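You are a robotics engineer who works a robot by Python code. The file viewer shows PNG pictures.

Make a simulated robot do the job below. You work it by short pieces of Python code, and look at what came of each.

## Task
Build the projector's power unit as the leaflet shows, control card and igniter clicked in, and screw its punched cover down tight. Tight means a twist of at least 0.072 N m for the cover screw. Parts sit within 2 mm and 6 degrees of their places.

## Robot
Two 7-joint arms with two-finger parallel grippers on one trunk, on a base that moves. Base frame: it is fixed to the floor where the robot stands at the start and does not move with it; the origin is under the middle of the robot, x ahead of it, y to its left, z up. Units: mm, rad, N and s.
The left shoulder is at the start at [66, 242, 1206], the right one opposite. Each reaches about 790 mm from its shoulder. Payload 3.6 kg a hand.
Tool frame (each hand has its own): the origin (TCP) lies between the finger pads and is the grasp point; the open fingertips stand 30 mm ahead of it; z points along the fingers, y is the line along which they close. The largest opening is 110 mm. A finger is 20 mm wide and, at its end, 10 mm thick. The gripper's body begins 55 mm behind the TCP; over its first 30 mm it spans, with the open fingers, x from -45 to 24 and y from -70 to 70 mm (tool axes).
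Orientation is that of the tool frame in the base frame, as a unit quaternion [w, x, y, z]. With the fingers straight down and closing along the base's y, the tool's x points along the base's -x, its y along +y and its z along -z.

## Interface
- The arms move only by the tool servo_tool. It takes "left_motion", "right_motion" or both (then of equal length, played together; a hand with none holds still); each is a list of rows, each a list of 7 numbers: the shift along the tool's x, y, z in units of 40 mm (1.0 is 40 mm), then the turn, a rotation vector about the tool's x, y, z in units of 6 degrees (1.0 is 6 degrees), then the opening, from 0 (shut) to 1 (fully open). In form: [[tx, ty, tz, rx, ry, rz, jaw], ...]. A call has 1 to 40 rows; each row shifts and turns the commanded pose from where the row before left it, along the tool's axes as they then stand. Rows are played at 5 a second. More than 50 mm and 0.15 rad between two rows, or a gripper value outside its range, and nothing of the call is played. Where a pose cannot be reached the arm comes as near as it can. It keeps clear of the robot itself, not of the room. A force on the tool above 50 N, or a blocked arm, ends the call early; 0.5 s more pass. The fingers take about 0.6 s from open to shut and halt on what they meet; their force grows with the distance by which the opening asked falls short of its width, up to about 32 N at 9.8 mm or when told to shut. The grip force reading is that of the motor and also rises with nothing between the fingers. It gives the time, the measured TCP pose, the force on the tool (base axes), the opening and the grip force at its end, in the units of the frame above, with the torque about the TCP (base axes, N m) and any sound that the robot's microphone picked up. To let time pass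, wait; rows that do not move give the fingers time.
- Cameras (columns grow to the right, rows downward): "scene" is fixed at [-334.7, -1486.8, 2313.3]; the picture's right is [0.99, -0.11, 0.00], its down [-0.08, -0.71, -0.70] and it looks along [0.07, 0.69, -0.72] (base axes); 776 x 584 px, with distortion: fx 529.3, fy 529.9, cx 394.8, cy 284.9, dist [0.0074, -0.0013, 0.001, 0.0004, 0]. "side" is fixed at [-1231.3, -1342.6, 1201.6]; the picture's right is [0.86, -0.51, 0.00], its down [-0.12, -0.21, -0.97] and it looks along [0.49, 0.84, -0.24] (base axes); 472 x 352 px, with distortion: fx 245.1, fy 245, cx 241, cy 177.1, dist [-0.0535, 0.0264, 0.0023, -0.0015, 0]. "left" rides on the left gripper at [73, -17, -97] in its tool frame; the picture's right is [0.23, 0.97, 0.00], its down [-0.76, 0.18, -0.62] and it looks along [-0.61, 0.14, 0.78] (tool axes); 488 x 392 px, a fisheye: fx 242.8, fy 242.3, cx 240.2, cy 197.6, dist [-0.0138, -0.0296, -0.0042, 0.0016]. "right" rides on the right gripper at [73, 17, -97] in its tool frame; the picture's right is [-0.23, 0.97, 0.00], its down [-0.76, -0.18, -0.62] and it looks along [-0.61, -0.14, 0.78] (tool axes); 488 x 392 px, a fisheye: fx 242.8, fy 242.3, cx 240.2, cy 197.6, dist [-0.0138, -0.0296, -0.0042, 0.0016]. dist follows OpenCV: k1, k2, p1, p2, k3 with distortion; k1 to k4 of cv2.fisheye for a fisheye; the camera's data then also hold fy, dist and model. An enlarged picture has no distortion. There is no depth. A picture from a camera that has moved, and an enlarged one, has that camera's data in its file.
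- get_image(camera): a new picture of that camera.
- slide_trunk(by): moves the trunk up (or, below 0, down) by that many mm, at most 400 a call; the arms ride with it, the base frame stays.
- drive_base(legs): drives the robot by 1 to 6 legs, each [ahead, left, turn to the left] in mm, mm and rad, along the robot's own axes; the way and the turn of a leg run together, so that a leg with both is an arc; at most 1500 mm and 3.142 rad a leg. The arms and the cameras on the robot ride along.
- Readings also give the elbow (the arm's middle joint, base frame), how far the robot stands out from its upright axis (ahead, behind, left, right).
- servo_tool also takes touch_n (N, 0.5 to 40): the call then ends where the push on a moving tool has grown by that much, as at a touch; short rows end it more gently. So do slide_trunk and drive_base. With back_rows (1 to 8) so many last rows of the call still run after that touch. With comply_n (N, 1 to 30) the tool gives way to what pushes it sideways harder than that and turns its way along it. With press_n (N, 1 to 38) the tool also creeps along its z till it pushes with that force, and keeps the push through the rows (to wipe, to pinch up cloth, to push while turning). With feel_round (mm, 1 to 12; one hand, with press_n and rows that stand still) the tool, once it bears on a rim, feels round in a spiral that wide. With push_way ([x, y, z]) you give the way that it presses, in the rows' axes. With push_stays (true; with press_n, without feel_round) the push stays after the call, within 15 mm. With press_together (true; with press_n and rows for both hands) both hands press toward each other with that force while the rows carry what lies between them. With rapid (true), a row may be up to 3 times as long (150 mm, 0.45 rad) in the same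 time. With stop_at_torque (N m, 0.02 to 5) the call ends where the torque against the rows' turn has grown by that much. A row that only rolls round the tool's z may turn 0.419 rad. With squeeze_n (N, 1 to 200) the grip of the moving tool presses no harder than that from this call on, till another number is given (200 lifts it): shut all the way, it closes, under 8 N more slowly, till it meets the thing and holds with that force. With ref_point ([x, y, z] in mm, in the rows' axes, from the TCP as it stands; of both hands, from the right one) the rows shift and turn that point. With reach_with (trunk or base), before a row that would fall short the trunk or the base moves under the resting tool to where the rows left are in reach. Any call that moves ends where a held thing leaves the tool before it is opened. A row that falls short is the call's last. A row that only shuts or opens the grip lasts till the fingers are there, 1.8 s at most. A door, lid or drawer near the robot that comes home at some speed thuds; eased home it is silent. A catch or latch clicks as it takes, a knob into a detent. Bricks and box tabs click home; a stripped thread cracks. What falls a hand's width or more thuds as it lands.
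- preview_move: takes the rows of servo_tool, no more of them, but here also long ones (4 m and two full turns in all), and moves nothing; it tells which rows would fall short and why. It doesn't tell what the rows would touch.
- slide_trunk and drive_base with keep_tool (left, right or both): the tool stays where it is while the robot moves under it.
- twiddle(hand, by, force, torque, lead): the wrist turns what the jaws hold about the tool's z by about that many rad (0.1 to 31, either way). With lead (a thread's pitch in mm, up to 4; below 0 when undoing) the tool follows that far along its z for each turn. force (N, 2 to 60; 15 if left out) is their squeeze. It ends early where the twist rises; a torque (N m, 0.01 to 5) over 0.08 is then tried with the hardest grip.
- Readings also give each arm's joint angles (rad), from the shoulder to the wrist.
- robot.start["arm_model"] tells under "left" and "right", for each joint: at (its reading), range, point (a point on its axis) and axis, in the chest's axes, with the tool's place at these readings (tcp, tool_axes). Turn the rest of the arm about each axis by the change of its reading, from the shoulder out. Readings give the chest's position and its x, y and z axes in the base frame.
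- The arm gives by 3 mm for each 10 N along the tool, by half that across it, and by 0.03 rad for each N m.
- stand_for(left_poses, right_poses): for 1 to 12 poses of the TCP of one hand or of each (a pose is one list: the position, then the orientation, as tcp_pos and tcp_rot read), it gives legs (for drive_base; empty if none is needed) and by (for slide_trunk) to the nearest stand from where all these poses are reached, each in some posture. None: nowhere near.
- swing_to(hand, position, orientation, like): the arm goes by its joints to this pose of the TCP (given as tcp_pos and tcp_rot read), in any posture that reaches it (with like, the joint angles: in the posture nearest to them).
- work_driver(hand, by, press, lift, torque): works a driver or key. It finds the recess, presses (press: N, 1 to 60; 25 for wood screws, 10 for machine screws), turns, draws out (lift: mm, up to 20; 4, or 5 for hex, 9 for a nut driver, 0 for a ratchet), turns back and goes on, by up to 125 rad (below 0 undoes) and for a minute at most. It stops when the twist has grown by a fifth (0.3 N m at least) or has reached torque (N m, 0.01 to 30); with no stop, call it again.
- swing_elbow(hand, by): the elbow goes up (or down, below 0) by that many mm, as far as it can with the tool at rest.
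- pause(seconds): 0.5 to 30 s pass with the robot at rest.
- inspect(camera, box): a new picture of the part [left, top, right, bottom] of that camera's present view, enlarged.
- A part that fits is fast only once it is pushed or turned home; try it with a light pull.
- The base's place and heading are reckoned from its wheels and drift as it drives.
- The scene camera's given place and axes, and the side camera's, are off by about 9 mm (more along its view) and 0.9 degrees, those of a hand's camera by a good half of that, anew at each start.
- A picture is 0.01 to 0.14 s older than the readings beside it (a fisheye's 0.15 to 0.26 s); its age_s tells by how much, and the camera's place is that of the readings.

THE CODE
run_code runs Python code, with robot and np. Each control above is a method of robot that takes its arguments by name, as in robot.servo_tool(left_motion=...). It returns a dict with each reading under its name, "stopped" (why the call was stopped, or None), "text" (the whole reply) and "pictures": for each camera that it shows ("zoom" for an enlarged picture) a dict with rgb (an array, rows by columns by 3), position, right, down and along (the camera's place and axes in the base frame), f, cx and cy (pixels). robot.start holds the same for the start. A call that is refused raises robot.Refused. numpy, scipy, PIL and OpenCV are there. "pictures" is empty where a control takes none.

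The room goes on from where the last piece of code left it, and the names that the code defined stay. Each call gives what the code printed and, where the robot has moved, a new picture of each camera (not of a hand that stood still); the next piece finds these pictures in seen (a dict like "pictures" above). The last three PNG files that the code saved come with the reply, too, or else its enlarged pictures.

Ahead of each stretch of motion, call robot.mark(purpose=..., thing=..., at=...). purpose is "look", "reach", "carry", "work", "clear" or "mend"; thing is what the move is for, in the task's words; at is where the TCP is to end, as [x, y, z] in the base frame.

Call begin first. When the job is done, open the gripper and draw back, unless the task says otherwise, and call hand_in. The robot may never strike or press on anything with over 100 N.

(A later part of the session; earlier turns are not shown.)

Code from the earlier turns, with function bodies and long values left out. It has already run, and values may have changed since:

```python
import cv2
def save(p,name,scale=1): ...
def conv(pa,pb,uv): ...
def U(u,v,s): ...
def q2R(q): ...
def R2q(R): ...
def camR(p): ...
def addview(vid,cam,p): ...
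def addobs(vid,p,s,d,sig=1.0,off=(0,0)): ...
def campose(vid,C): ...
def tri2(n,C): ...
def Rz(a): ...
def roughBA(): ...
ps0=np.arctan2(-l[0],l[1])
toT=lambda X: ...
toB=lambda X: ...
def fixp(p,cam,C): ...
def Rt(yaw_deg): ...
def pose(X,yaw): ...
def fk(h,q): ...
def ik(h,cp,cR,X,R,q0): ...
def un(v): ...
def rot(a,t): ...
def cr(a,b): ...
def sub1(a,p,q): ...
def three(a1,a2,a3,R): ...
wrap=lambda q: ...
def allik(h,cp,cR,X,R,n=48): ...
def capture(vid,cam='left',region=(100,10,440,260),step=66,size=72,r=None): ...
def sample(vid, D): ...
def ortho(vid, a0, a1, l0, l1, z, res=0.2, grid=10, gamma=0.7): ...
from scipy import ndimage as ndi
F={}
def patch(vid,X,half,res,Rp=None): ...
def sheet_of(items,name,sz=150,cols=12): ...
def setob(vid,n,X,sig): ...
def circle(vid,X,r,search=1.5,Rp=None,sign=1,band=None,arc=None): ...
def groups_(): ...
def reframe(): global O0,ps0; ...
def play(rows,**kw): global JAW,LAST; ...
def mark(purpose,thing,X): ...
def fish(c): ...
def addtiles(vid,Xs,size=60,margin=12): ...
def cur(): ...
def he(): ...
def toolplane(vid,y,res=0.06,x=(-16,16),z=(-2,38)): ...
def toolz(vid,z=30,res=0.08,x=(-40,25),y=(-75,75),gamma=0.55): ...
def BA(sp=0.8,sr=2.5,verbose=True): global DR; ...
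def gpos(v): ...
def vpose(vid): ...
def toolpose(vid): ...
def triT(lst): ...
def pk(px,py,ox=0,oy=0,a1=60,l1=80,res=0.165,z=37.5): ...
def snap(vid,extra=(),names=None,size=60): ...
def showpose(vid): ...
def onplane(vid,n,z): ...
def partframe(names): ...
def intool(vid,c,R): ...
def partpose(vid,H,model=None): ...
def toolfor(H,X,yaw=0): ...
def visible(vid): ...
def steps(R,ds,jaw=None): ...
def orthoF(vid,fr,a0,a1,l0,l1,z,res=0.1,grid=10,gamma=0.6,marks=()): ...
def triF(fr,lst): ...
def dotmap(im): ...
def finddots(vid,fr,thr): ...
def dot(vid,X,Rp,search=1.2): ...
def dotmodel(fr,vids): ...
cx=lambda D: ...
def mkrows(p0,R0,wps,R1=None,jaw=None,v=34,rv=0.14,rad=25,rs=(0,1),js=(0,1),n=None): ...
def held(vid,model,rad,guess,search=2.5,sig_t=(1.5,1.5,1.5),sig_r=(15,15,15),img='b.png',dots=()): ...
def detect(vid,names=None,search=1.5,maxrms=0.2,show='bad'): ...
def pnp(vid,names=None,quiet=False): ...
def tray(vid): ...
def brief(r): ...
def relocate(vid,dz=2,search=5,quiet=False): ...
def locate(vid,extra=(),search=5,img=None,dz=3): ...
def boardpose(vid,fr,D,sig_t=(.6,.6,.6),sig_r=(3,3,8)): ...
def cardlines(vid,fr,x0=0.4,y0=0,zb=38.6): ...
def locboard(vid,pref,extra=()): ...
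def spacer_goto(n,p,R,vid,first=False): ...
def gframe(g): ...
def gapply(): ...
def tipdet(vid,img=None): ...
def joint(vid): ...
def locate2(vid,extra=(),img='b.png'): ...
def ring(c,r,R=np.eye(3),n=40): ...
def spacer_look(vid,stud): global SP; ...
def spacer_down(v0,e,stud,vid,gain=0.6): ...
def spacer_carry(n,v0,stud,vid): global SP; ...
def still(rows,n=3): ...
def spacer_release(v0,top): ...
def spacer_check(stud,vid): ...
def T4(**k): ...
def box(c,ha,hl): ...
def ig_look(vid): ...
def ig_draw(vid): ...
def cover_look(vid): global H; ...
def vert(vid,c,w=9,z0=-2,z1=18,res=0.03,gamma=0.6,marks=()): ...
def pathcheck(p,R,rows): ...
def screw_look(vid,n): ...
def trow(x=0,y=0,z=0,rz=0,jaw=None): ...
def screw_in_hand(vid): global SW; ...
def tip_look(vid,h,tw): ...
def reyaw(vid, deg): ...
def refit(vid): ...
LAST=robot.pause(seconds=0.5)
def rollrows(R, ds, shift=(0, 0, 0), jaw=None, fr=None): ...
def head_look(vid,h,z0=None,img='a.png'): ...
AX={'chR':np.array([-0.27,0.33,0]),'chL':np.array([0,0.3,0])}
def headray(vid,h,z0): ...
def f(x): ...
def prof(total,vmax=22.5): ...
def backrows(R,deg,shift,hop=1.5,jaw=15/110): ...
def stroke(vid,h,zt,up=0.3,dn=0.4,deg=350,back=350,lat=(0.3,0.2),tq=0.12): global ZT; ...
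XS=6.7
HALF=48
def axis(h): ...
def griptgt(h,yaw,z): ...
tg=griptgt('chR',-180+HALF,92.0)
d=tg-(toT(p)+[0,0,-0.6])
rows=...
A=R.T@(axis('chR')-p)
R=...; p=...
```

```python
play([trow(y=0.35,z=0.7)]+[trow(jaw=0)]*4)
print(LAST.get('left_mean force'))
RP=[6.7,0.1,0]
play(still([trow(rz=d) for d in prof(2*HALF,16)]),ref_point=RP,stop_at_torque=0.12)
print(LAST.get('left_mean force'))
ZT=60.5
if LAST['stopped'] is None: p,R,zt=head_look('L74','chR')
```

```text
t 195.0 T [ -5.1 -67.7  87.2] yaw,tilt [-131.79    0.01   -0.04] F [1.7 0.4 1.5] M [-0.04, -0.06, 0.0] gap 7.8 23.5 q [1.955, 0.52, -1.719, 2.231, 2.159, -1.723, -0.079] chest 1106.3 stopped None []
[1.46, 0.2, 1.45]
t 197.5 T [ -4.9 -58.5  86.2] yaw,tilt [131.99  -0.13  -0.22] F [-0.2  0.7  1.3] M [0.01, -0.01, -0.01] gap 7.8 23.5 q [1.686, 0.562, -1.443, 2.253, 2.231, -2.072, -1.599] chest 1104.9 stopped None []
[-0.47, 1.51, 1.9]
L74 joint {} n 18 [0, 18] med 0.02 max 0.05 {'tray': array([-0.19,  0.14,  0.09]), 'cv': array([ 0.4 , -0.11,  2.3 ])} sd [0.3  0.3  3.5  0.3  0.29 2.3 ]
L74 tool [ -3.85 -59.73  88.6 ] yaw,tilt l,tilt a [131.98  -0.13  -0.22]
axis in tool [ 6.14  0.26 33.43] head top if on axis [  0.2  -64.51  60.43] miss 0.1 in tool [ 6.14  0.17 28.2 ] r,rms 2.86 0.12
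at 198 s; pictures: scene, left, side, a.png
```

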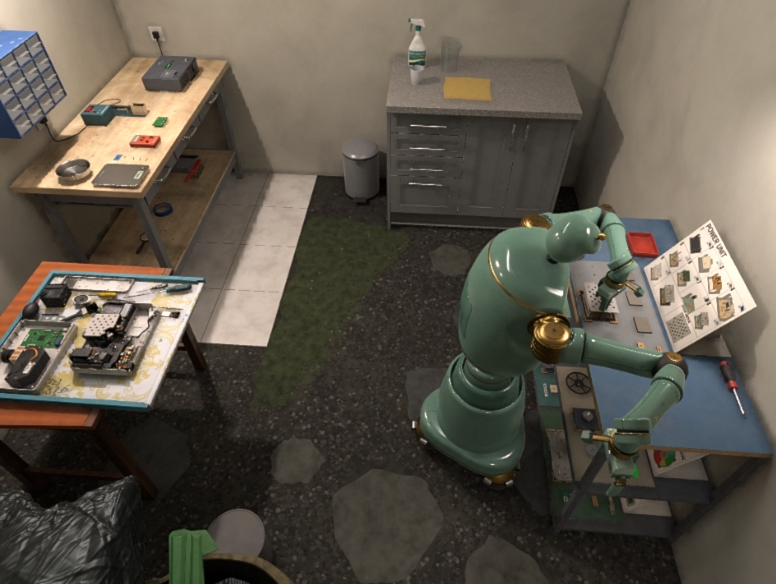

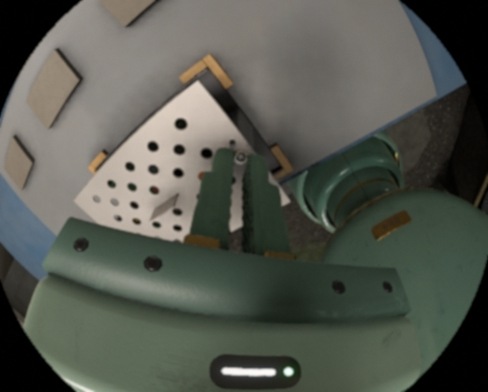

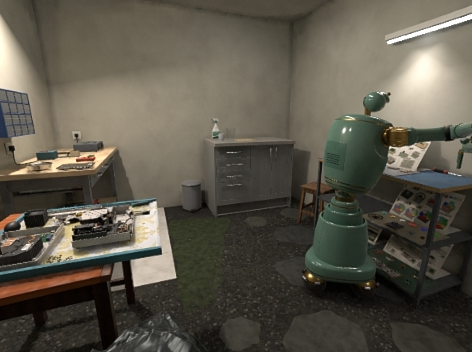

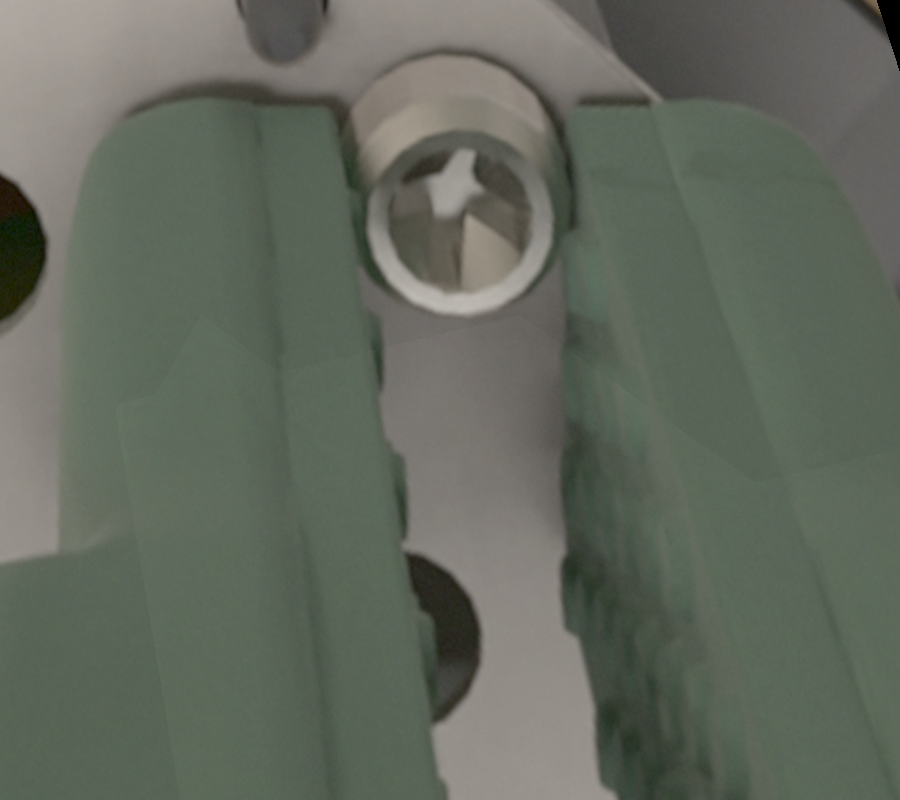

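```python
NV=[75]
def nv():
    NV[0]+=1;return 'L%d'%(NV[0]-1)
def headpic(h):
    vid=nv();p,R=cur();snap(vid,[],names=['twL']);addtiles(vid,[p+R@[RP[0],0,28.5]],size=48,margin=14)
    return toolz(vid,z=28.5,x=(RP[0]-7,RP[0]+8),y=(-7.5,7.5),res=0.05)
def short_stroke(h,dz=0.1,vmax=12,tq=0.09,dx=0,dy=0):
    ds=prof(-2*HALF,20);j=13/110
    play([trow(jaw=j)]+[trow(rz=d,z=dz/len(ds),jaw=j) for d in ds]+[trow(x=dx,y=dy,jaw=j)]+[trow(jaw=0)]*3,ref_point=RP,squeeze_n=14)
    i0=headpic(h)
    if not 6.8<LAST['left_finger_gap']<9.5: return False,[i0]
    play(still([trow(rz=d) for d in prof(2*HALF,vmax)]),ref_point=RP,stop_at_torque=tq)
    print(LAST.get('left_mean force'))
    return LAST['stopped'] is None and LAST['left_wrist_torque'][2]<0.06,[i0,headpic(h)]
ims=[]
for k in range(2):
    ok,im=short_stroke('chR',dz=0.0);ims.append(np.vstack(im+im[:2-len(im)]))
    if not ok: break
ZT=60.0
if LAST['stopped'] is None: p,R,zt=head_look(nv(),'chR')
save(np.hstack(ims),'b.png')
```

```text
t 201.1 T [ -5.9 -69.8  87.2] yaw,tilt [-131.7    -0.     -0.03] F [-1.2  1.2  0. ] M [0.0, 0.06, 0.0] gap 8.2 13.5 q [1.951, 0.518, -1.712, 2.231, 2.162, -1.731, -0.07] chest 1104.5 stopped None []
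t 204.0 T [ -3.9 -58.   86.6] yaw,tilt [132.08   0.08  -0.34] F [-0.5  1.7  1.3] M [0.04, -0.01, -0.04] gap 8.2 13.8 q [1.684, 0.565, -1.445, 2.251, 2.227, -2.065, -1.602] chest 1105.3 stopped None []
[-0.45, 1.32, 1.42]
t 207.5 T [ -3.7 -70.2  86.3] yaw,tilt [-131.91   -0.05   -0.07] F [-2.4  0.2  2. ] M [-0.01, 0.03, 0.03] gap 8.2 20.6 q [1.95, 0.52, -1.716, 2.231, 2.157, -1.726, -0.077] chest 1106.2 stopped None []
t 210.4 T [ -5.6 -58.9  86. ] yaw,tilt [131.9    0.01  -0.15] F [-0.   1.2 -0.1] M [0.06, 0.04, -0.01] gap 8.2 20.5 q [1.679, 0.562, -1.449, 2.248, 2.224, -2.065, -1.606] chest 1107.2 stopped None []
[-0.91, 0.65, -0.3]
L79 joint {} n 18 [0, 18] med 0.02 max 0.03 {'tray': array([-0.19,  0.14,  0.09]), 'cv': array([ 0.34, -0.12,  0.24])} sd [0.3  0.3  3.5  0.3  0.29 2.49]
L79 tool [ -3.85 -59.7   87.67] yaw,tilt l,tilt a [131.97   0.08  -0.21]
axis in tool [ 6.13  0.34 32.48] head top if on axis [  0.05 -64.46  59.81] miss 0.17 in tool [ 6.1   0.19 27.87] r,rms 2.89 0.24
at 210 s; pictures: scene, side, a.png, b.png
```

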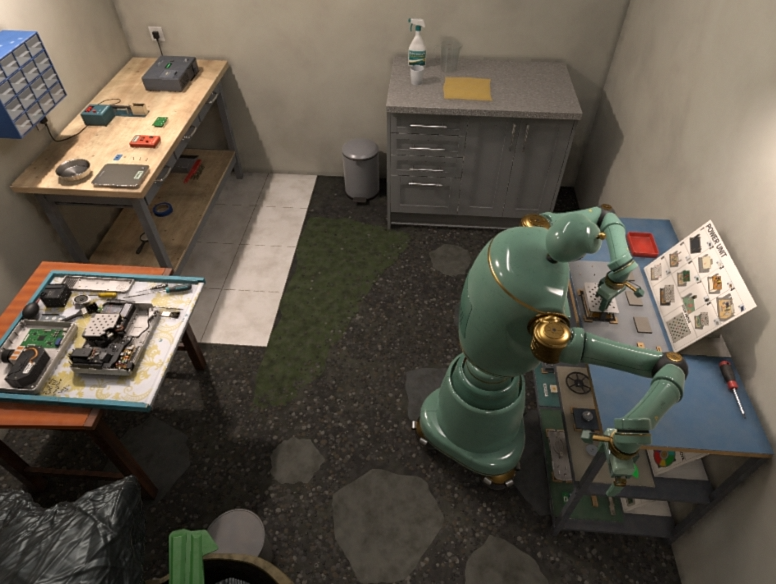

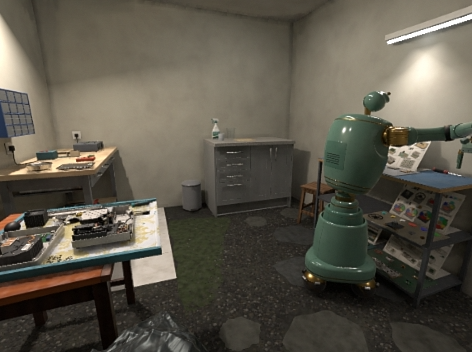

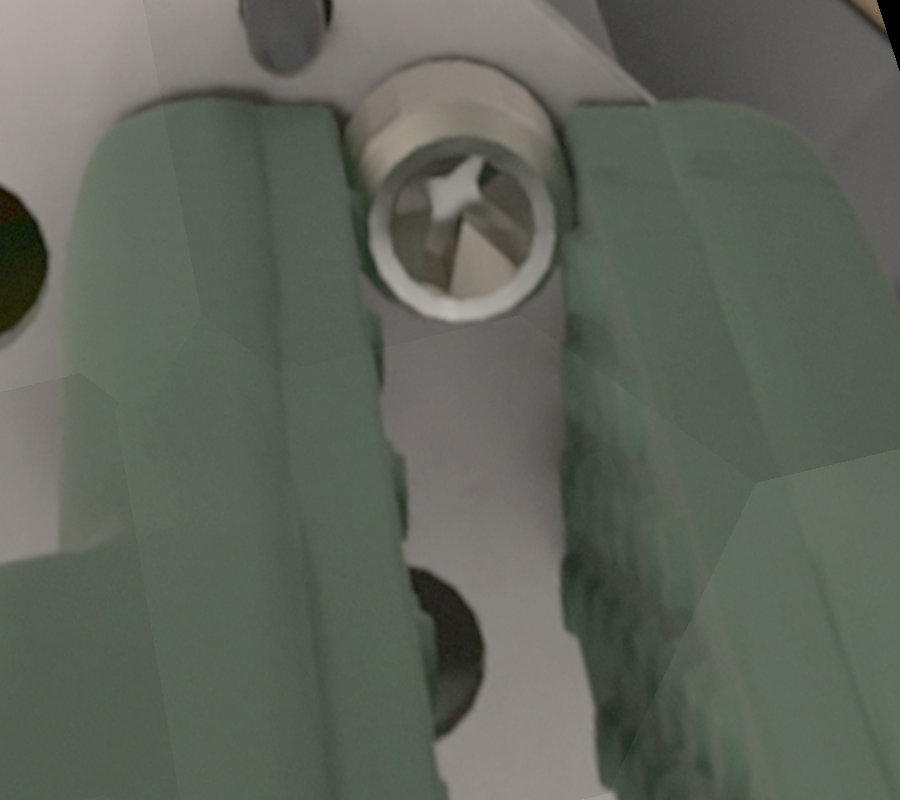

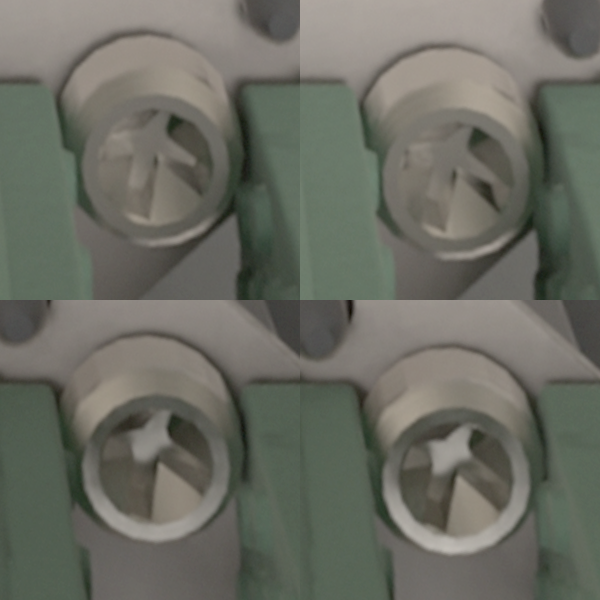

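```python
ims=[]
for k in range(2):
    ok,im=short_stroke('chR',dz=-0.45 if k==0 else 0,dx=-0.2 if k==0 else 0,vmax=8);ims.append(np.vstack(im+im[:2-len(im)]))
    if not ok: break
ZT=59.6
if LAST['stopped'] is None: p,R,zt=head_look(nv(),'chR')
save(np.hstack(ims),'b.png')
```

```text
t 213.7 T [ -4.7 -69.8  88. ] yaw,tilt [-131.76   -0.21   -0.09] F [ 1.7 -0.2 -0.5] M [0.02, -0.04, -0.01] gap 7.7 12.9 q [1.962, 0.52, -1.717, 2.234, 2.161, -1.723, -0.073] chest 1104.3 stopped None []
t 217.4 T [ -4.9 -58.3  88.1] yaw,tilt [132.04  -0.2   -0.05] F [-0.4 -2.7  0.2] M [-0.04, -0.01, -0.06] gap 7.7 13.1 q [1.696, 0.56, -1.45, 2.251, 2.232, -2.063, -1.6] chest 1104.2 stopped None []
[-0.99, -2.31, 0.81]
t 220.9 T [ -5.8 -69.8  87.8] yaw,tilt [-132.12    0.05   -0.22] F [-0.4 -1.6 -0.1] M [-0.04, 0.03, -0.03] gap 7.7 14.9 q [1.953, 0.524, -1.717, 2.231, 2.157, -1.719, -0.089] chest 1106.1 stopped None []
t 224.6 T [ -4.7 -58.9  88.1] yaw,tilt [131.74  -0.08  -0.23] F [ 0.8  1.2 -0.5] M [0.0, 0.0, 0.03] gap 7.8 14.4 q [1.682, 0.562, -1.443, 2.251, 2.231, -2.072, -1.604] chest 1105.6 stopped None []
[0.42, -0.2, -0.03]
L84 joint {} n 18 [0, 18] med 0.02 max 0.04 {'tray': array([-0.19,  0.14,  0.09]), 'cv': array([ 0.31, -0.12,  0.39])} sd [0.3  0.3  3.5  0.29 0.29 2.31]
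L84 tool [ -3.79 -59.82  88.97] yaw,tilt l,tilt a [131.72  -0.01  -0.24]
axis in tool [ 5.94  0.31 33.79] head top if on axis [  0.01 -64.5   59.45] miss 0.12 in tool [ 5.92  0.21 29.54] r,rms 2.86 0.08
at 225 s; pictures: scene, side, a.png, b.png
```

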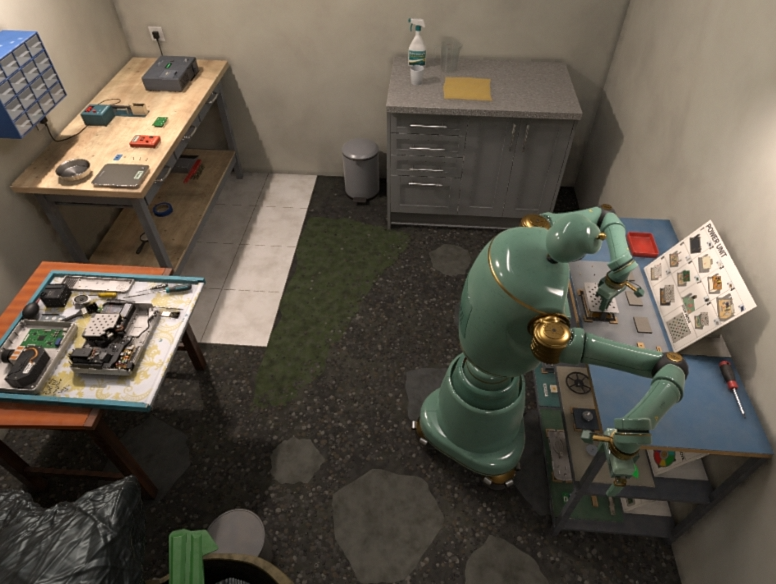

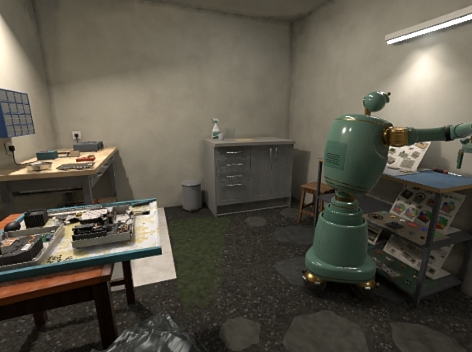

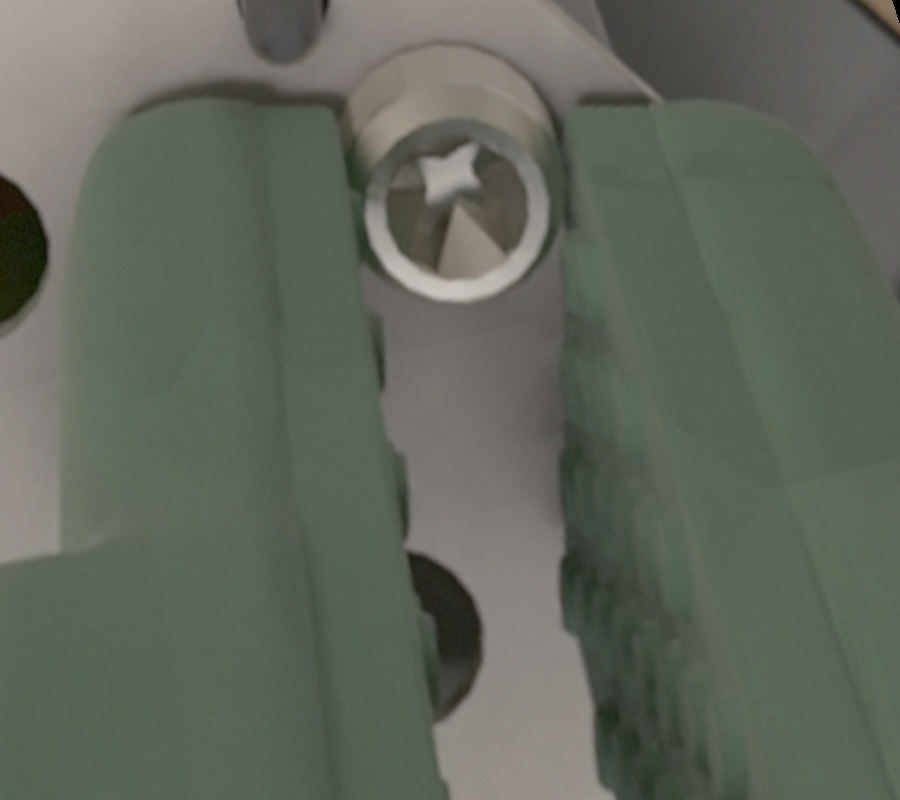

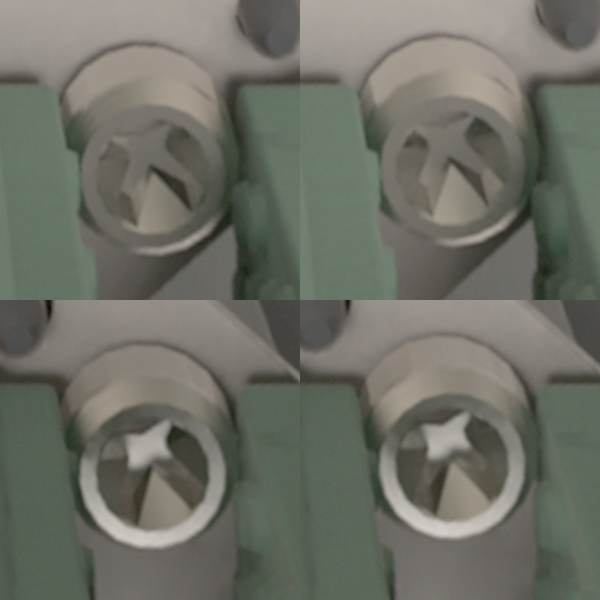

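```python
ok,im=short_stroke('chR',dz=0.6,dx=-0.2,vmax=8)
ZT=59.2
if LAST['stopped'] is None: p,R,zt=head_look(nv(),'chR')
save(np.hstack(im),'b.png')
```

```text
t 228.0 T [ -6.2 -69.3  86.6] yaw,tilt [-132.16   -0.18    0.03] F [1.  0.5 1.2] M [-0.01, -0.04, -0.01] gap 7.6 14.0 q [1.957, 0.518, -1.714, 2.234, 2.161, -1.73, -0.073] chest 1104.5 stopped None []
t 231.7 T [ -4.3 -59.3  87.6] yaw,tilt [132.14   0.08  -0.01] F [-0.9  1.6  1.5] M [0.01, 0.03, -0.03] gap 8.1 14.4 q [1.684, 0.559, -1.45, 2.246, 2.229, -2.066, -1.602] chest 1107.2 stopped None []
[-0.68, 1.17, 1.82]
L87 joint {} n 18 [0, 18] med 0.02 max 0.06 {'tray': array([-0.19,  0.14,  0.09]), 'cv': array([ 0.26, -0.15, -1.59])} sd [0.3  0.3  3.5  0.3  0.29 2.44]
L87 tool [ -3.46 -60.19  88.59] yaw,tilt l,tilt a [132.2    0.1   -0.02]
axis in tool [ 5.49  0.55 33.39] head top if on axis [ -0.09 -64.42  58.28] miss 0.25 in tool [ 5.43  0.3  30.31] r,rms 2.86 0.06
at 232 s; pictures: scene, side, a.png, b.png
```

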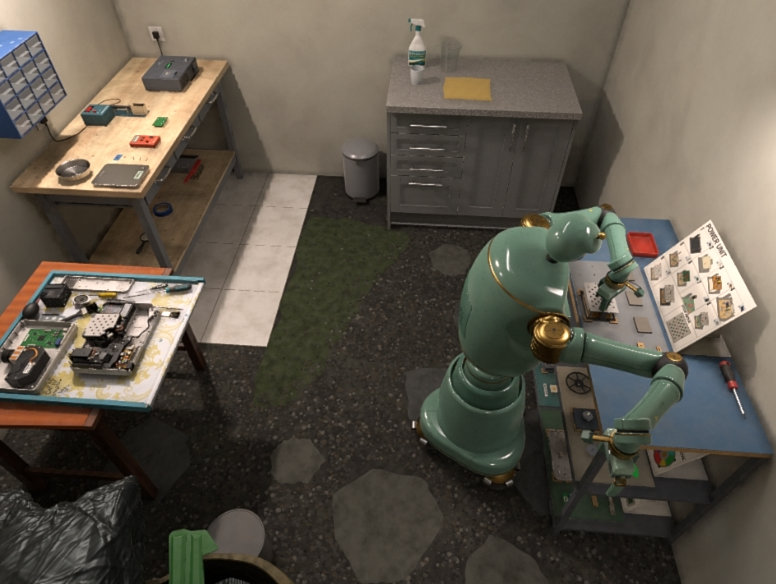

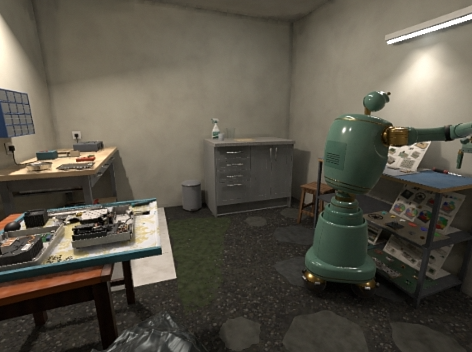

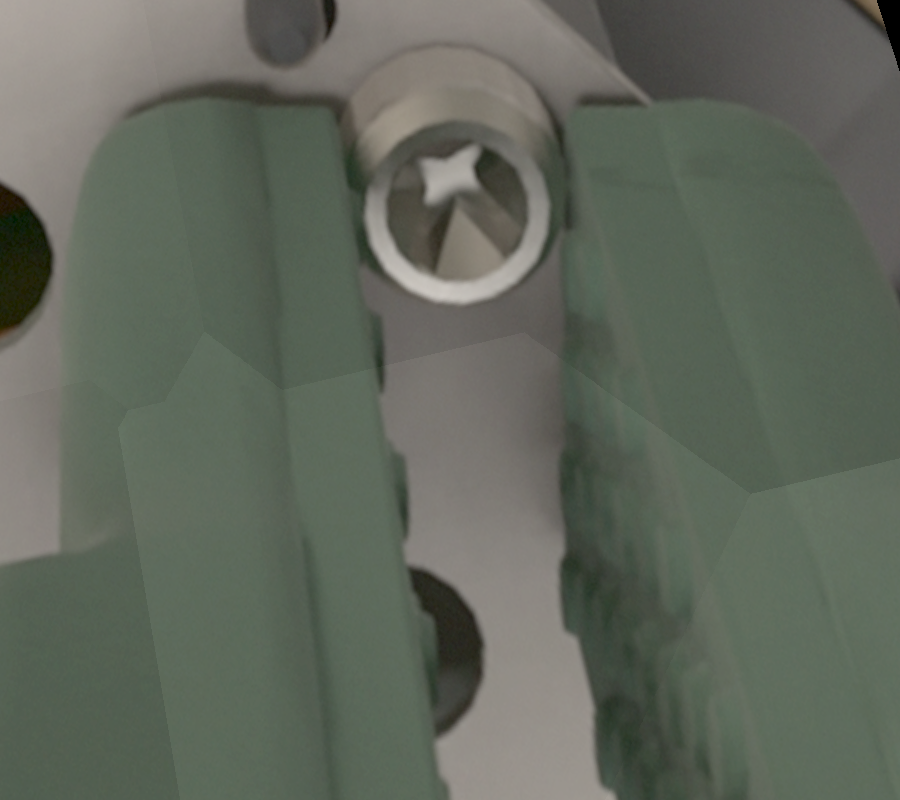

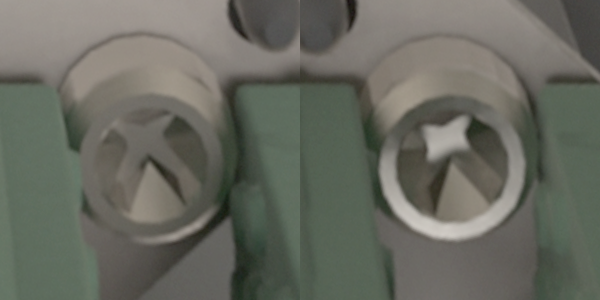

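```python
ims=[]
for vid in ['L80','L81','L82','L83','L85','L86']:
    im=toolz(vid,z=29.5,x=(2,10),y=(-4,4),res=0.025,gamma=0.8).astype(float)
    lo,hi=np.percentile(im,[1,90]);im=((im-lo)/(hi-lo)*230).clip(0,255).astype(np.uint8).copy()
    cv2.putText(im,vid,(5,18),0,0.6,(255,255,0),1);ims.append(im)
save(np.vstack([np.hstack(ims[0::2]),np.hstack(ims[1::2])]),'a.png')
save(np.hstack([toolz(v,z=33.4,x=(-2,18),y=(-11,8),res=0.04) for v in ['L84','L87']]),'b.png')
```

```text
at 232 s; pictures: a.png, b.png
```

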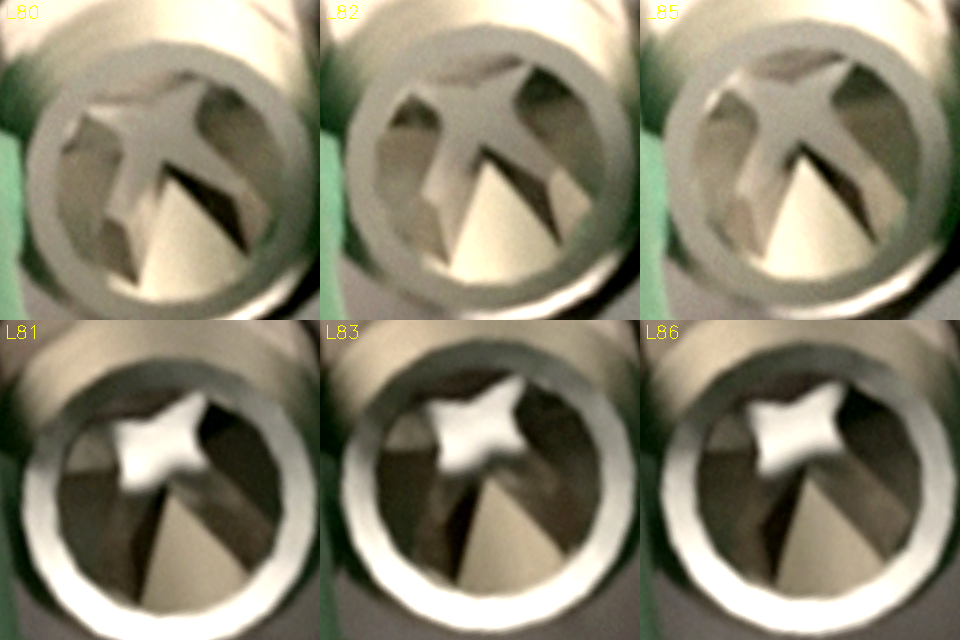

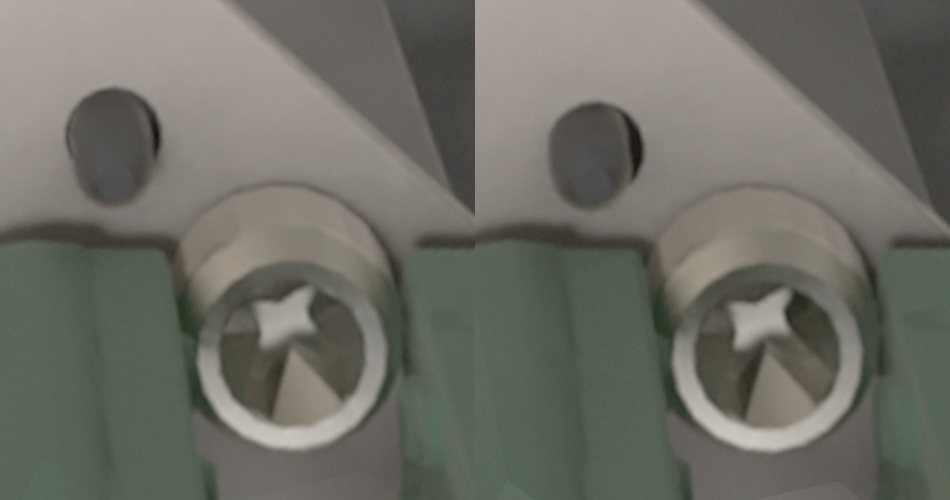

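```python
ok,im=short_stroke('chR',dz=0.0,dx=-0.3,vmax=6,tq=0.1)
print(LAST['text'])
save(np.hstack(im),'b.png',2)
```

```text
t 235.3 T [ -4.3 -69.7  87.9] yaw,tilt [-131.82    0.35   -0.13] F [-1.5  0.8  0.1] M [-0.01, 0.09, 0.0] gap 8.3 14.5 q [1.95, 0.518, -1.717, 2.225, 2.159, -1.721, -0.084] chest 1106.7 stopped None []
t 239.8 T [ -5.6 -58.9  86.3] yaw,tilt [131.83   0.03  -0.18] F [1.7 1.4 1.5] M [0.02, -0.07, -0.01] gap 7.8 13.9 q [1.689, 0.562, -1.45, 2.253, 2.225, -2.061, -1.604] chest 1106.2 stopped None []
[1.29, 0.93, 1.32]
time: 239.8
left_tcp_pos: [552.8, -341.2, 911.6]
left_tcp_rot: [0.001, 0.872, -0.489, 0.001]
left_force: [1.9, 1.1, 1.5]
left_mean force: [1.29, 0.93, 1.32]
left_wrist_torque: [0.02, -0.07, -0.01]
left_finger_gap: 7.8
left_gripper_force: 13.9
left_joint angles: [1.689, 0.562, -1.45, 2.253, 2.225, -2.061, -1.604]
left_elbow: [606.5, -59.9, 1074.1]
right_tcp_pos: [293.9, -956.7, 992.7]
right_tcp_rot: [0.0, 0.09, 0.996, -0.001]
right_force: [-0.1, 0.2, -0.6]
right_mean force: [0.21, -0.1, -0.35]
right_wrist_torque: [-0.02, 0.01, 0.0]
right_finger_gap: 110.1
right_gripper_force: 0.0
right_joint angles: [1.855, 0.192, 1.312, 2.096, 0.628, 2.19, 0.061]
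right_elbow: [500.9, -763.2, 1128.7]
left joints allow a turn about the tool's z of: [1.92, -5.585]
trunk travel left (down, up): [-219.0, 544.0]
robot x, y, heading: [162.8, -365.4, -0.186]
stands out: [469.0, 322.0, 446.0, 627.0]
chest position: [245.9, -380.9, 1106.2]
chest axes: [[0.9573, -0.175, -0.2302], [0.1798, 0.9837, 0.0], [0.2264, -0.0414, 0.9732]]
at 240 s; pictures: scene, side, b.png
```

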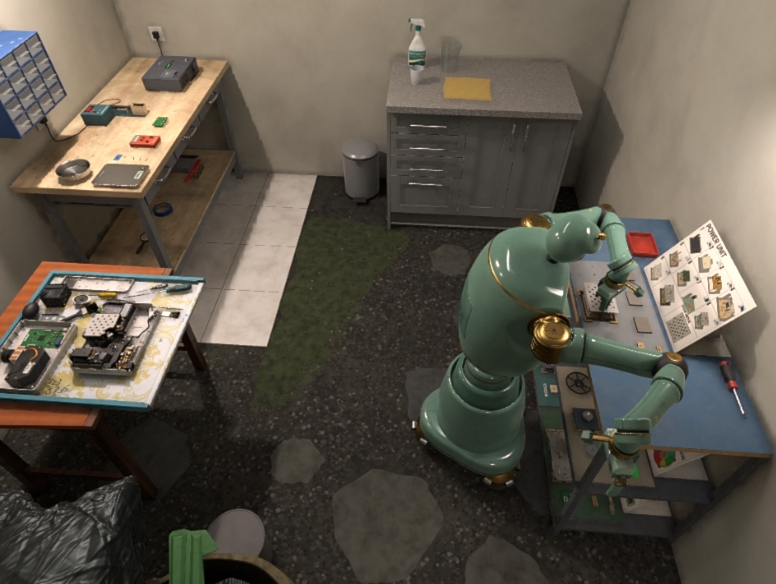

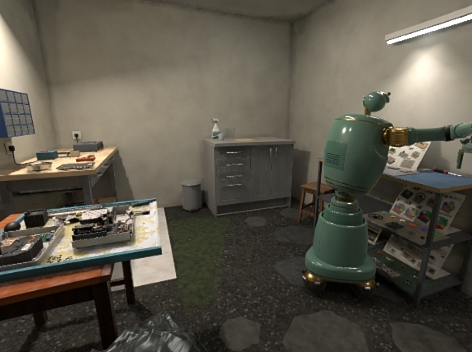

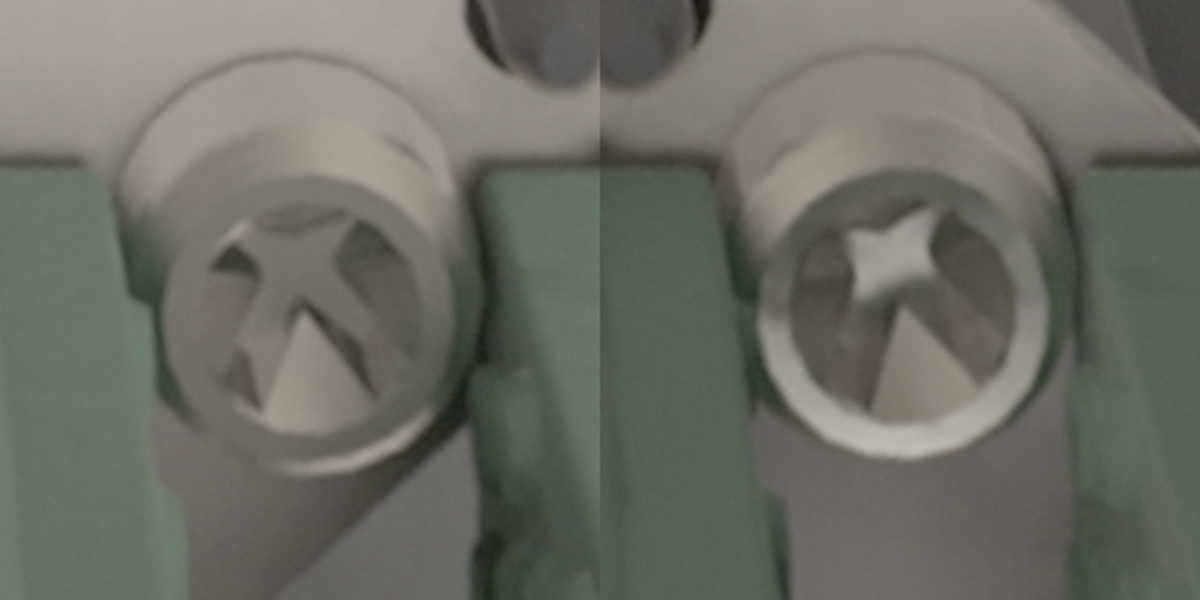

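```python
def headtop(vid,c0=(6.0,0.1),z=29.5):
    # fit the recess rim (r 2.85) in the tool frame, either polarity
    res=0.025;x=(c0[0]-5,c0[0]+5);y=(c0[1]-5,c0[1]+5);im=toolz(vid,z=z,x=x,y=y,res=res,gamma=0.6).astype(np.float32);G=ndi.gaussian_filter(im.mean(-1),3)
    gy,gx=np.gradient(G);t=np.linspace(0,2*np.pi,120,endpoint=False);best=None
    def sc(c,r):
        rr=c[0]+r/res*np.cos(t);cc=c[1]+r/res*np.sin(t);return np.sqrt(np.abs(ndi.map_coordinates(gy,[rr,cc],order=1)*np.cos(t)+ndi.map_coordinates(gx,[rr,cc],order=1)*np.sin(t))).mean()
    cs=[(i,j) for i in range(150,251,2) for j in range(170,231,2)];s=[sc(c,2.85)+sc(c,3.68) for c in cs];c=cs[int(np.argmax(s))]
    cs=[(c[0]+i,c[1]+j) for i in np.arange(-2,2.1,.5) for j in np.arange(-2,2.1,.5)];s=[sc(c,2.85)+sc(c,3.68) for c in cs];c=cs[int(np.argmax(s))]
    return np.array([x[1]-c[0]*res,y[0]+c[1]*res])
def polar(vid,c0=(6.0,0.1),z=29.5):
    c=headtop(vid,c0,z);t,R=he();A,Rr=np.meshgrid(np.radians(np.arange(-100,100,0.2)),np.arange(1.0,3.3,0.025))
    im=sample(vid,(np.stack([c[0]-Rr*np.cos(A),c[1]+Rr*np.sin(A),np.full_like(A,z)],-1)-t)@R)
    lo,hi=np.percentile(im,[1,80]);im=((im-lo)/(hi-lo)*210).clip(0,255).astype(np.uint8).copy()
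    for a in range(-90,91,10): cv2.line(im,((a+100)*5,84),((a+100)*5,92),(0,200,255),1)
    cv2.line(im,(500,0),(500,92),(0,200,255),1);cv2.putText(im,vid,(5,18),0,0.6,(255,255,0),1);return im
save(np.vstack([polar(v) for v in ['L80','L81','L82','L83','L85','L86','L88','L89']]),'a.png')
```

```text
at 240 s; pictures: a.png
```

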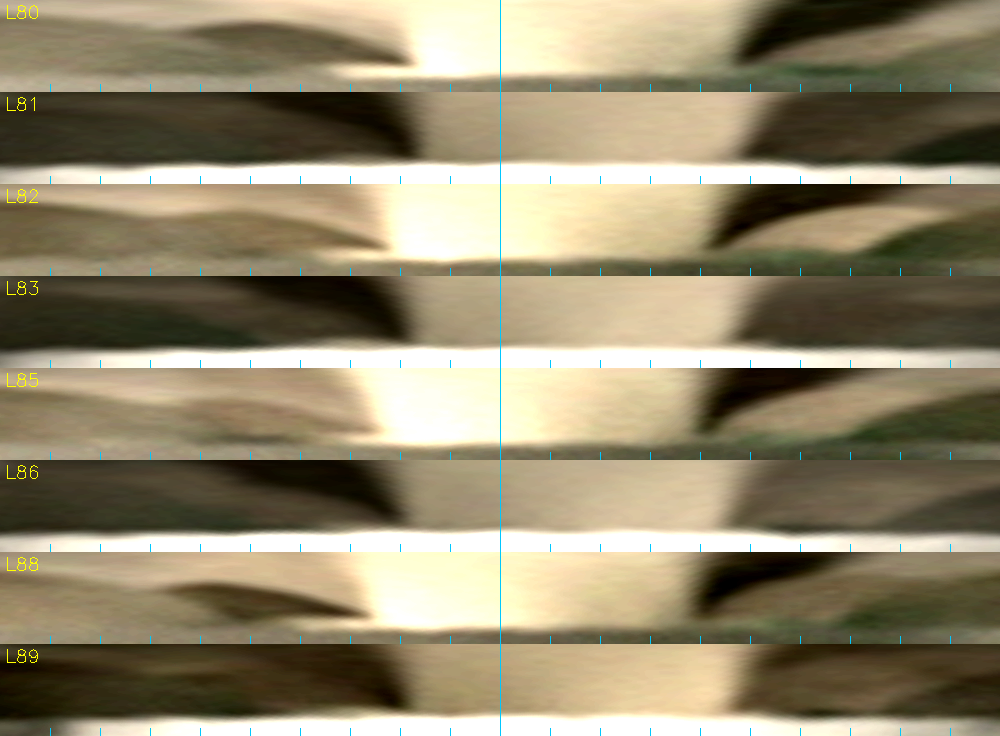

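```python
ZT=58.5
v=nv();p,R,zt=head_look(v,'chR')
def shift_of(v0,v1,x,y,z):
    A=toolz(v0,z=z,x=x,y=y,res=0.02).mean(-1).astype(np.float32)
    B=toolz(v1,z=z,x=(x[0]-1.5,x[1]+1.5),y=(y[0]-1.5,y[1]+1.5),res=0.02).mean(-1).astype(np.float32)
    S=cv2.matchTemplate(B,A,cv2.TM_CCOEFF_NORMED);i,j=np.unravel_index(S.argmax(),S.shape);return np.array([1.5-i*0.02,j*0.02-1.5]),S.max()
for v1 in ['L74','L79','L87',v]:
    a=shift_of('L84',v1,(11,13.2),(-8.2,-5.4),30);b=shift_of('L84',v1,(1.5,3.5),(-2.5,3.2),30);print(v1,a,b,'head-pin',(b[0]-a[0]).round(2))
save(np.hstack([toolz(k,z=30,x=(0,17),y=(-11,8),res=0.04) for k in ['L84',v]]),'b.png')
```

```text
L90 joint {} n 18 [0, 18] med 0.02 max 0.08 {'tray': array([-0.19,  0.14,  0.09]), 'cv': array([ 0.19, -0.17, -3.45])} sd [0.3  0.3  3.5  0.3  0.29 2.43]
L90 tool [ -4.13 -59.69  88.39] yaw,tilt l,tilt a [131.88  -0.06  -0.22]
axis in tool [ 6.04  0.49 33.21] head top if on axis [ -0.29 -64.44  58.14] miss 0.25 in tool [ 6.    0.25 30.27] r,rms 2.88 0.19
L74 (array([0.  , 0.04]), np.float32(0.9947961)) (array([-0.54,  0.14]), np.float32(0.9845782)) head-pin [-0.54  0.1 ]
L79 (array([-0.44,  0.1 ]), np.float32(0.9912162)) (array([-0.8,  0.2]), np.float32(0.978783)) head-pin [-0.36  0.1 ]
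L87 (array([-0.12,  0.06]), np.float32(0.9955731)) (array([-0.08,  0.  ]), np.float32(0.99440104)) head-pin [ 0.04 -0.06]
L90 (array([0.32, 0.  ]), np.float32(0.9928549)) (array([ 0.46, -0.04]), np.float32(0.99113554)) head-pin [ 0.14 -0.04]
at 240 s; pictures: a.png, b.png
```

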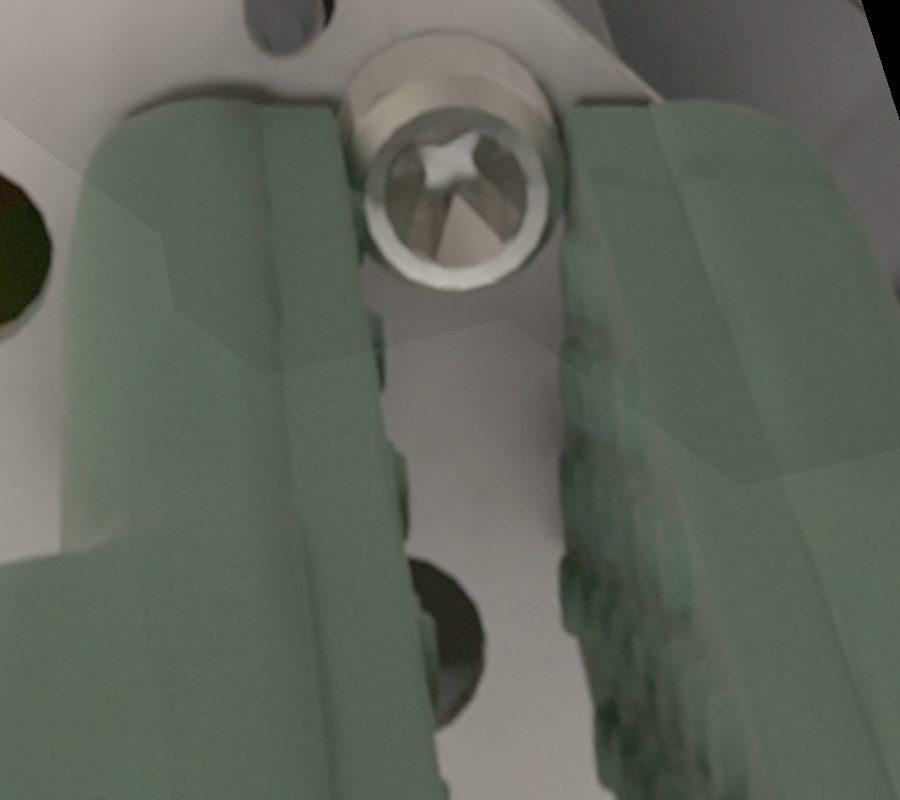

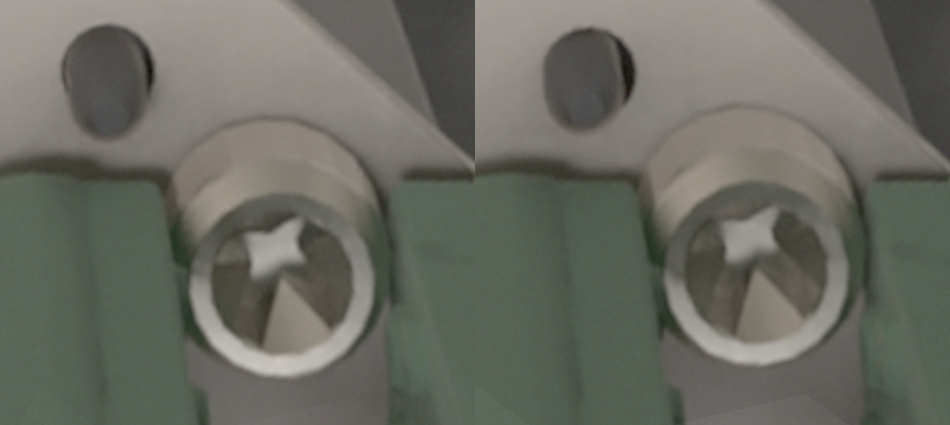

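```python
def short_stroke(h,dz=0.1,vmax=12,tq=0.09,dx=0,dy=0,sq=14,back=None,deg=None):
    ds=prof(-(back or 2*HALF),20);j=13/110
    play([trow(jaw=j)]+[trow(rz=d,z=dz/len(ds),jaw=j) for d in ds]+[trow(x=dx,y=dy,jaw=j)]+[trow(jaw=0)]*3,ref_point=RP,squeeze_n=sq)
    i0=headpic(h)
    if not 6.8<LAST['left_finger_gap']<9.5: return False,[i0]
    play(still([trow(rz=d) for d in prof(deg or 2*HALF,vmax)]),ref_point=RP,stop_at_torque=tq)
    print(LAST.get('left_mean force'))
    return LAST['stopped'] is None and LAST['left_wrist_torque'][2]<0.06,[i0,headpic(h)]
ok,im=short_stroke('chR',dz=0.2,dx=0.3,vmax=6,tq=0.1,sq=28)
save(np.hstack(im),'b.png',2)
save(np.vstack([polar(v) for v in ['L88','L89','L90','L91','L92']]),'a.png')
```

```text
t 243.1 T [ -4.9 -68.7  87.1] yaw,tilt [-132.09    0.15   -0.33] F [-1.4 -2.1  1.7] M [-0.01, 0.07, 0.0] gap 7.2 26.1 q [1.951, 0.524, -1.716, 2.231, 2.155, -1.716, -0.087] chest 1106.3 stopped None []
t 247.6 T [ -4.6 -59.3  86.4] yaw,tilt [131.96  -0.04  -0.21] F [1.5 1.  1.1] M [-0.03, -0.07, 0.01] gap 7.6 27.3 q [1.693, 0.562, -1.454, 2.251, 2.227, -2.059, -1.604] chest 1105.3 stopped None []
[1.65, 1.46, 1.83]
at 248 s; pictures: scene, side, b.png, a.png
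```

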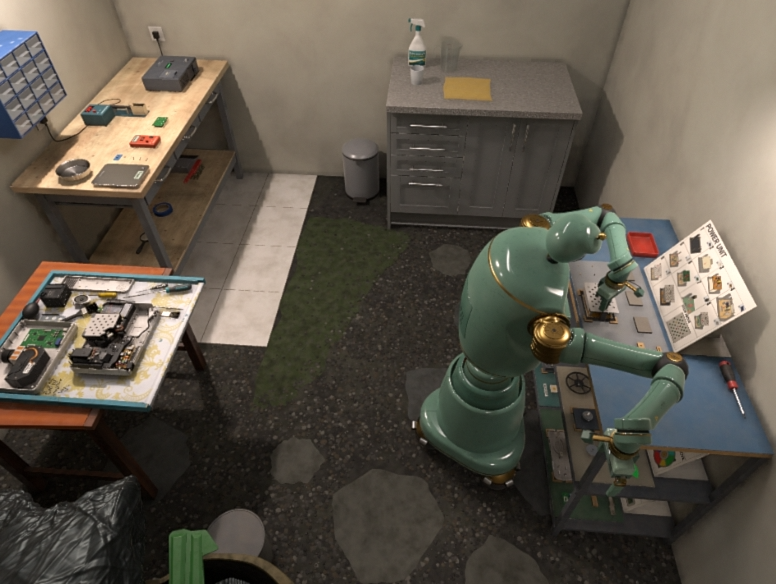

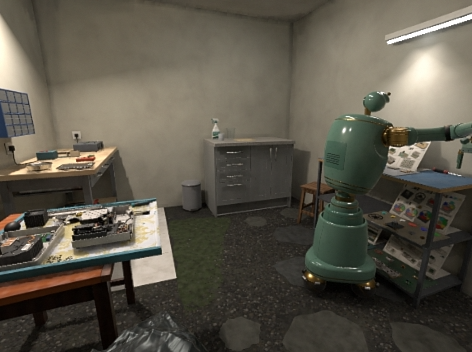

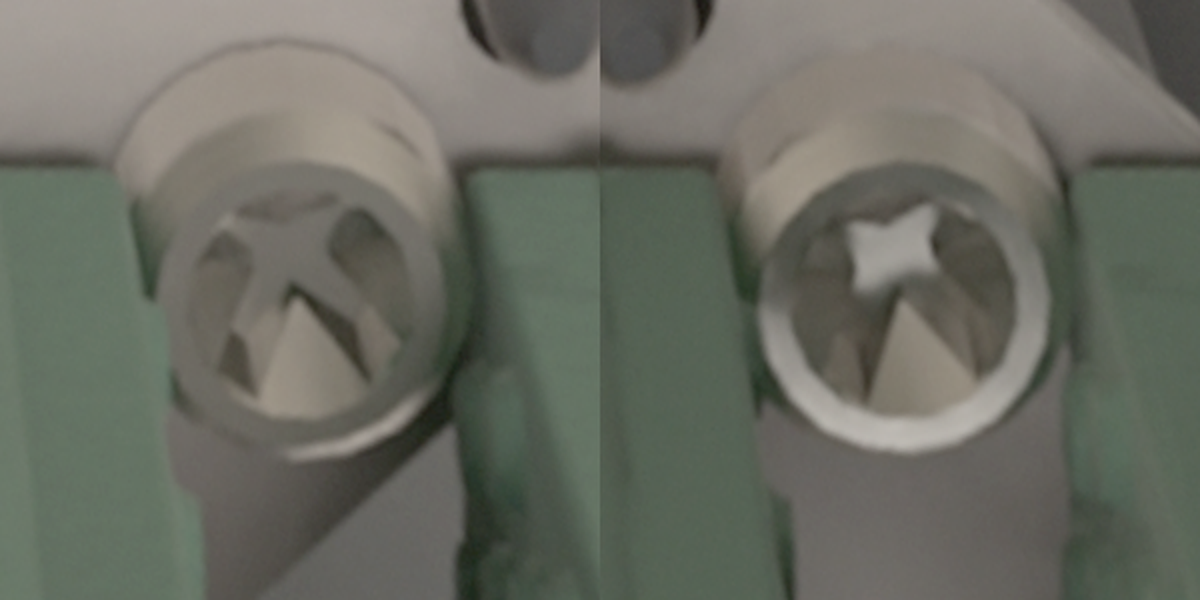

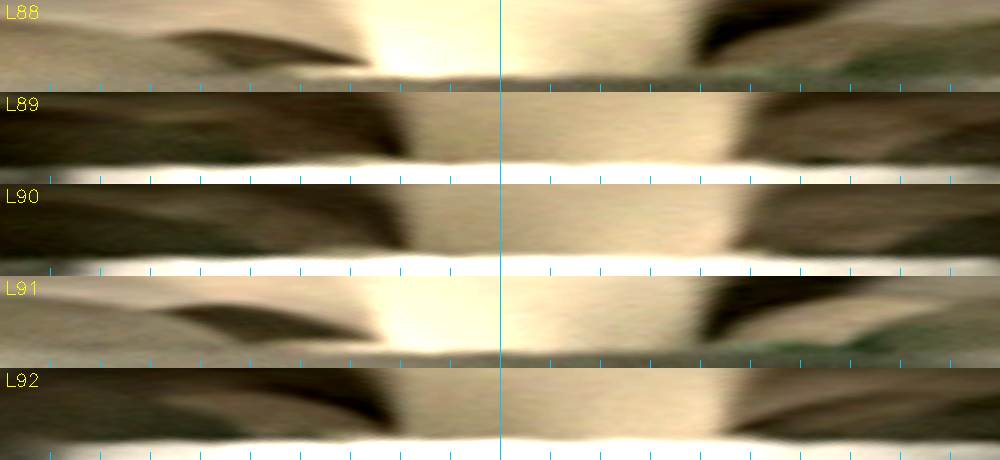

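```python
ZT=58.2
v=nv();p,R,zt=head_look(v,'chR')
for v1 in ['L74','L79','L87','L90',v]:
    a=shift_of('L84',v1,(11,13.2),(-8.2,-5.4),30);b=shift_of('L84',v1,(1.5,3.5),(-2.5,3.2),30);print(v1,'head-pin',(b[0]-a[0]).round(2))
ims=[toolz(k,z=30,x=(0,17),y=(-9,6),res=0.045) for k in ['L74','L79','L84','L87','L90',v]]
save(np.vstack([np.hstack(ims[:3]),np.hstack(ims[3:])]),'b.png')
```

```text
L93 joint {} n 18 [0, 18] med 0.02 max 0.06 {'tray': array([-0.19,  0.14,  0.09]), 'cv': array([ 0.17, -0.19, -3.26])} sd [0.3  0.3  3.5  0.29 0.29 2.29]
L93 tool [ -4.17 -59.61  88.37] yaw,tilt l,tilt a [131.95   0.02  -0.18]
axis in tool [ 6.18  0.53 33.19] head top if on axis [ -0.3  -64.46  58.08] miss 0.25 in tool [ 6.13  0.29 30.3 ] r,rms 2.88 0.18
L74 head-pin [-0.54  0.1 ]
L79 head-pin [-0.36  0.1 ]
L87 head-pin [ 0.04 -0.06]
L90 head-pin [ 0.14 -0.04]
L93 head-pin [ 0.24 -0.1 ]
at 248 s; pictures: a.png, b.png
```

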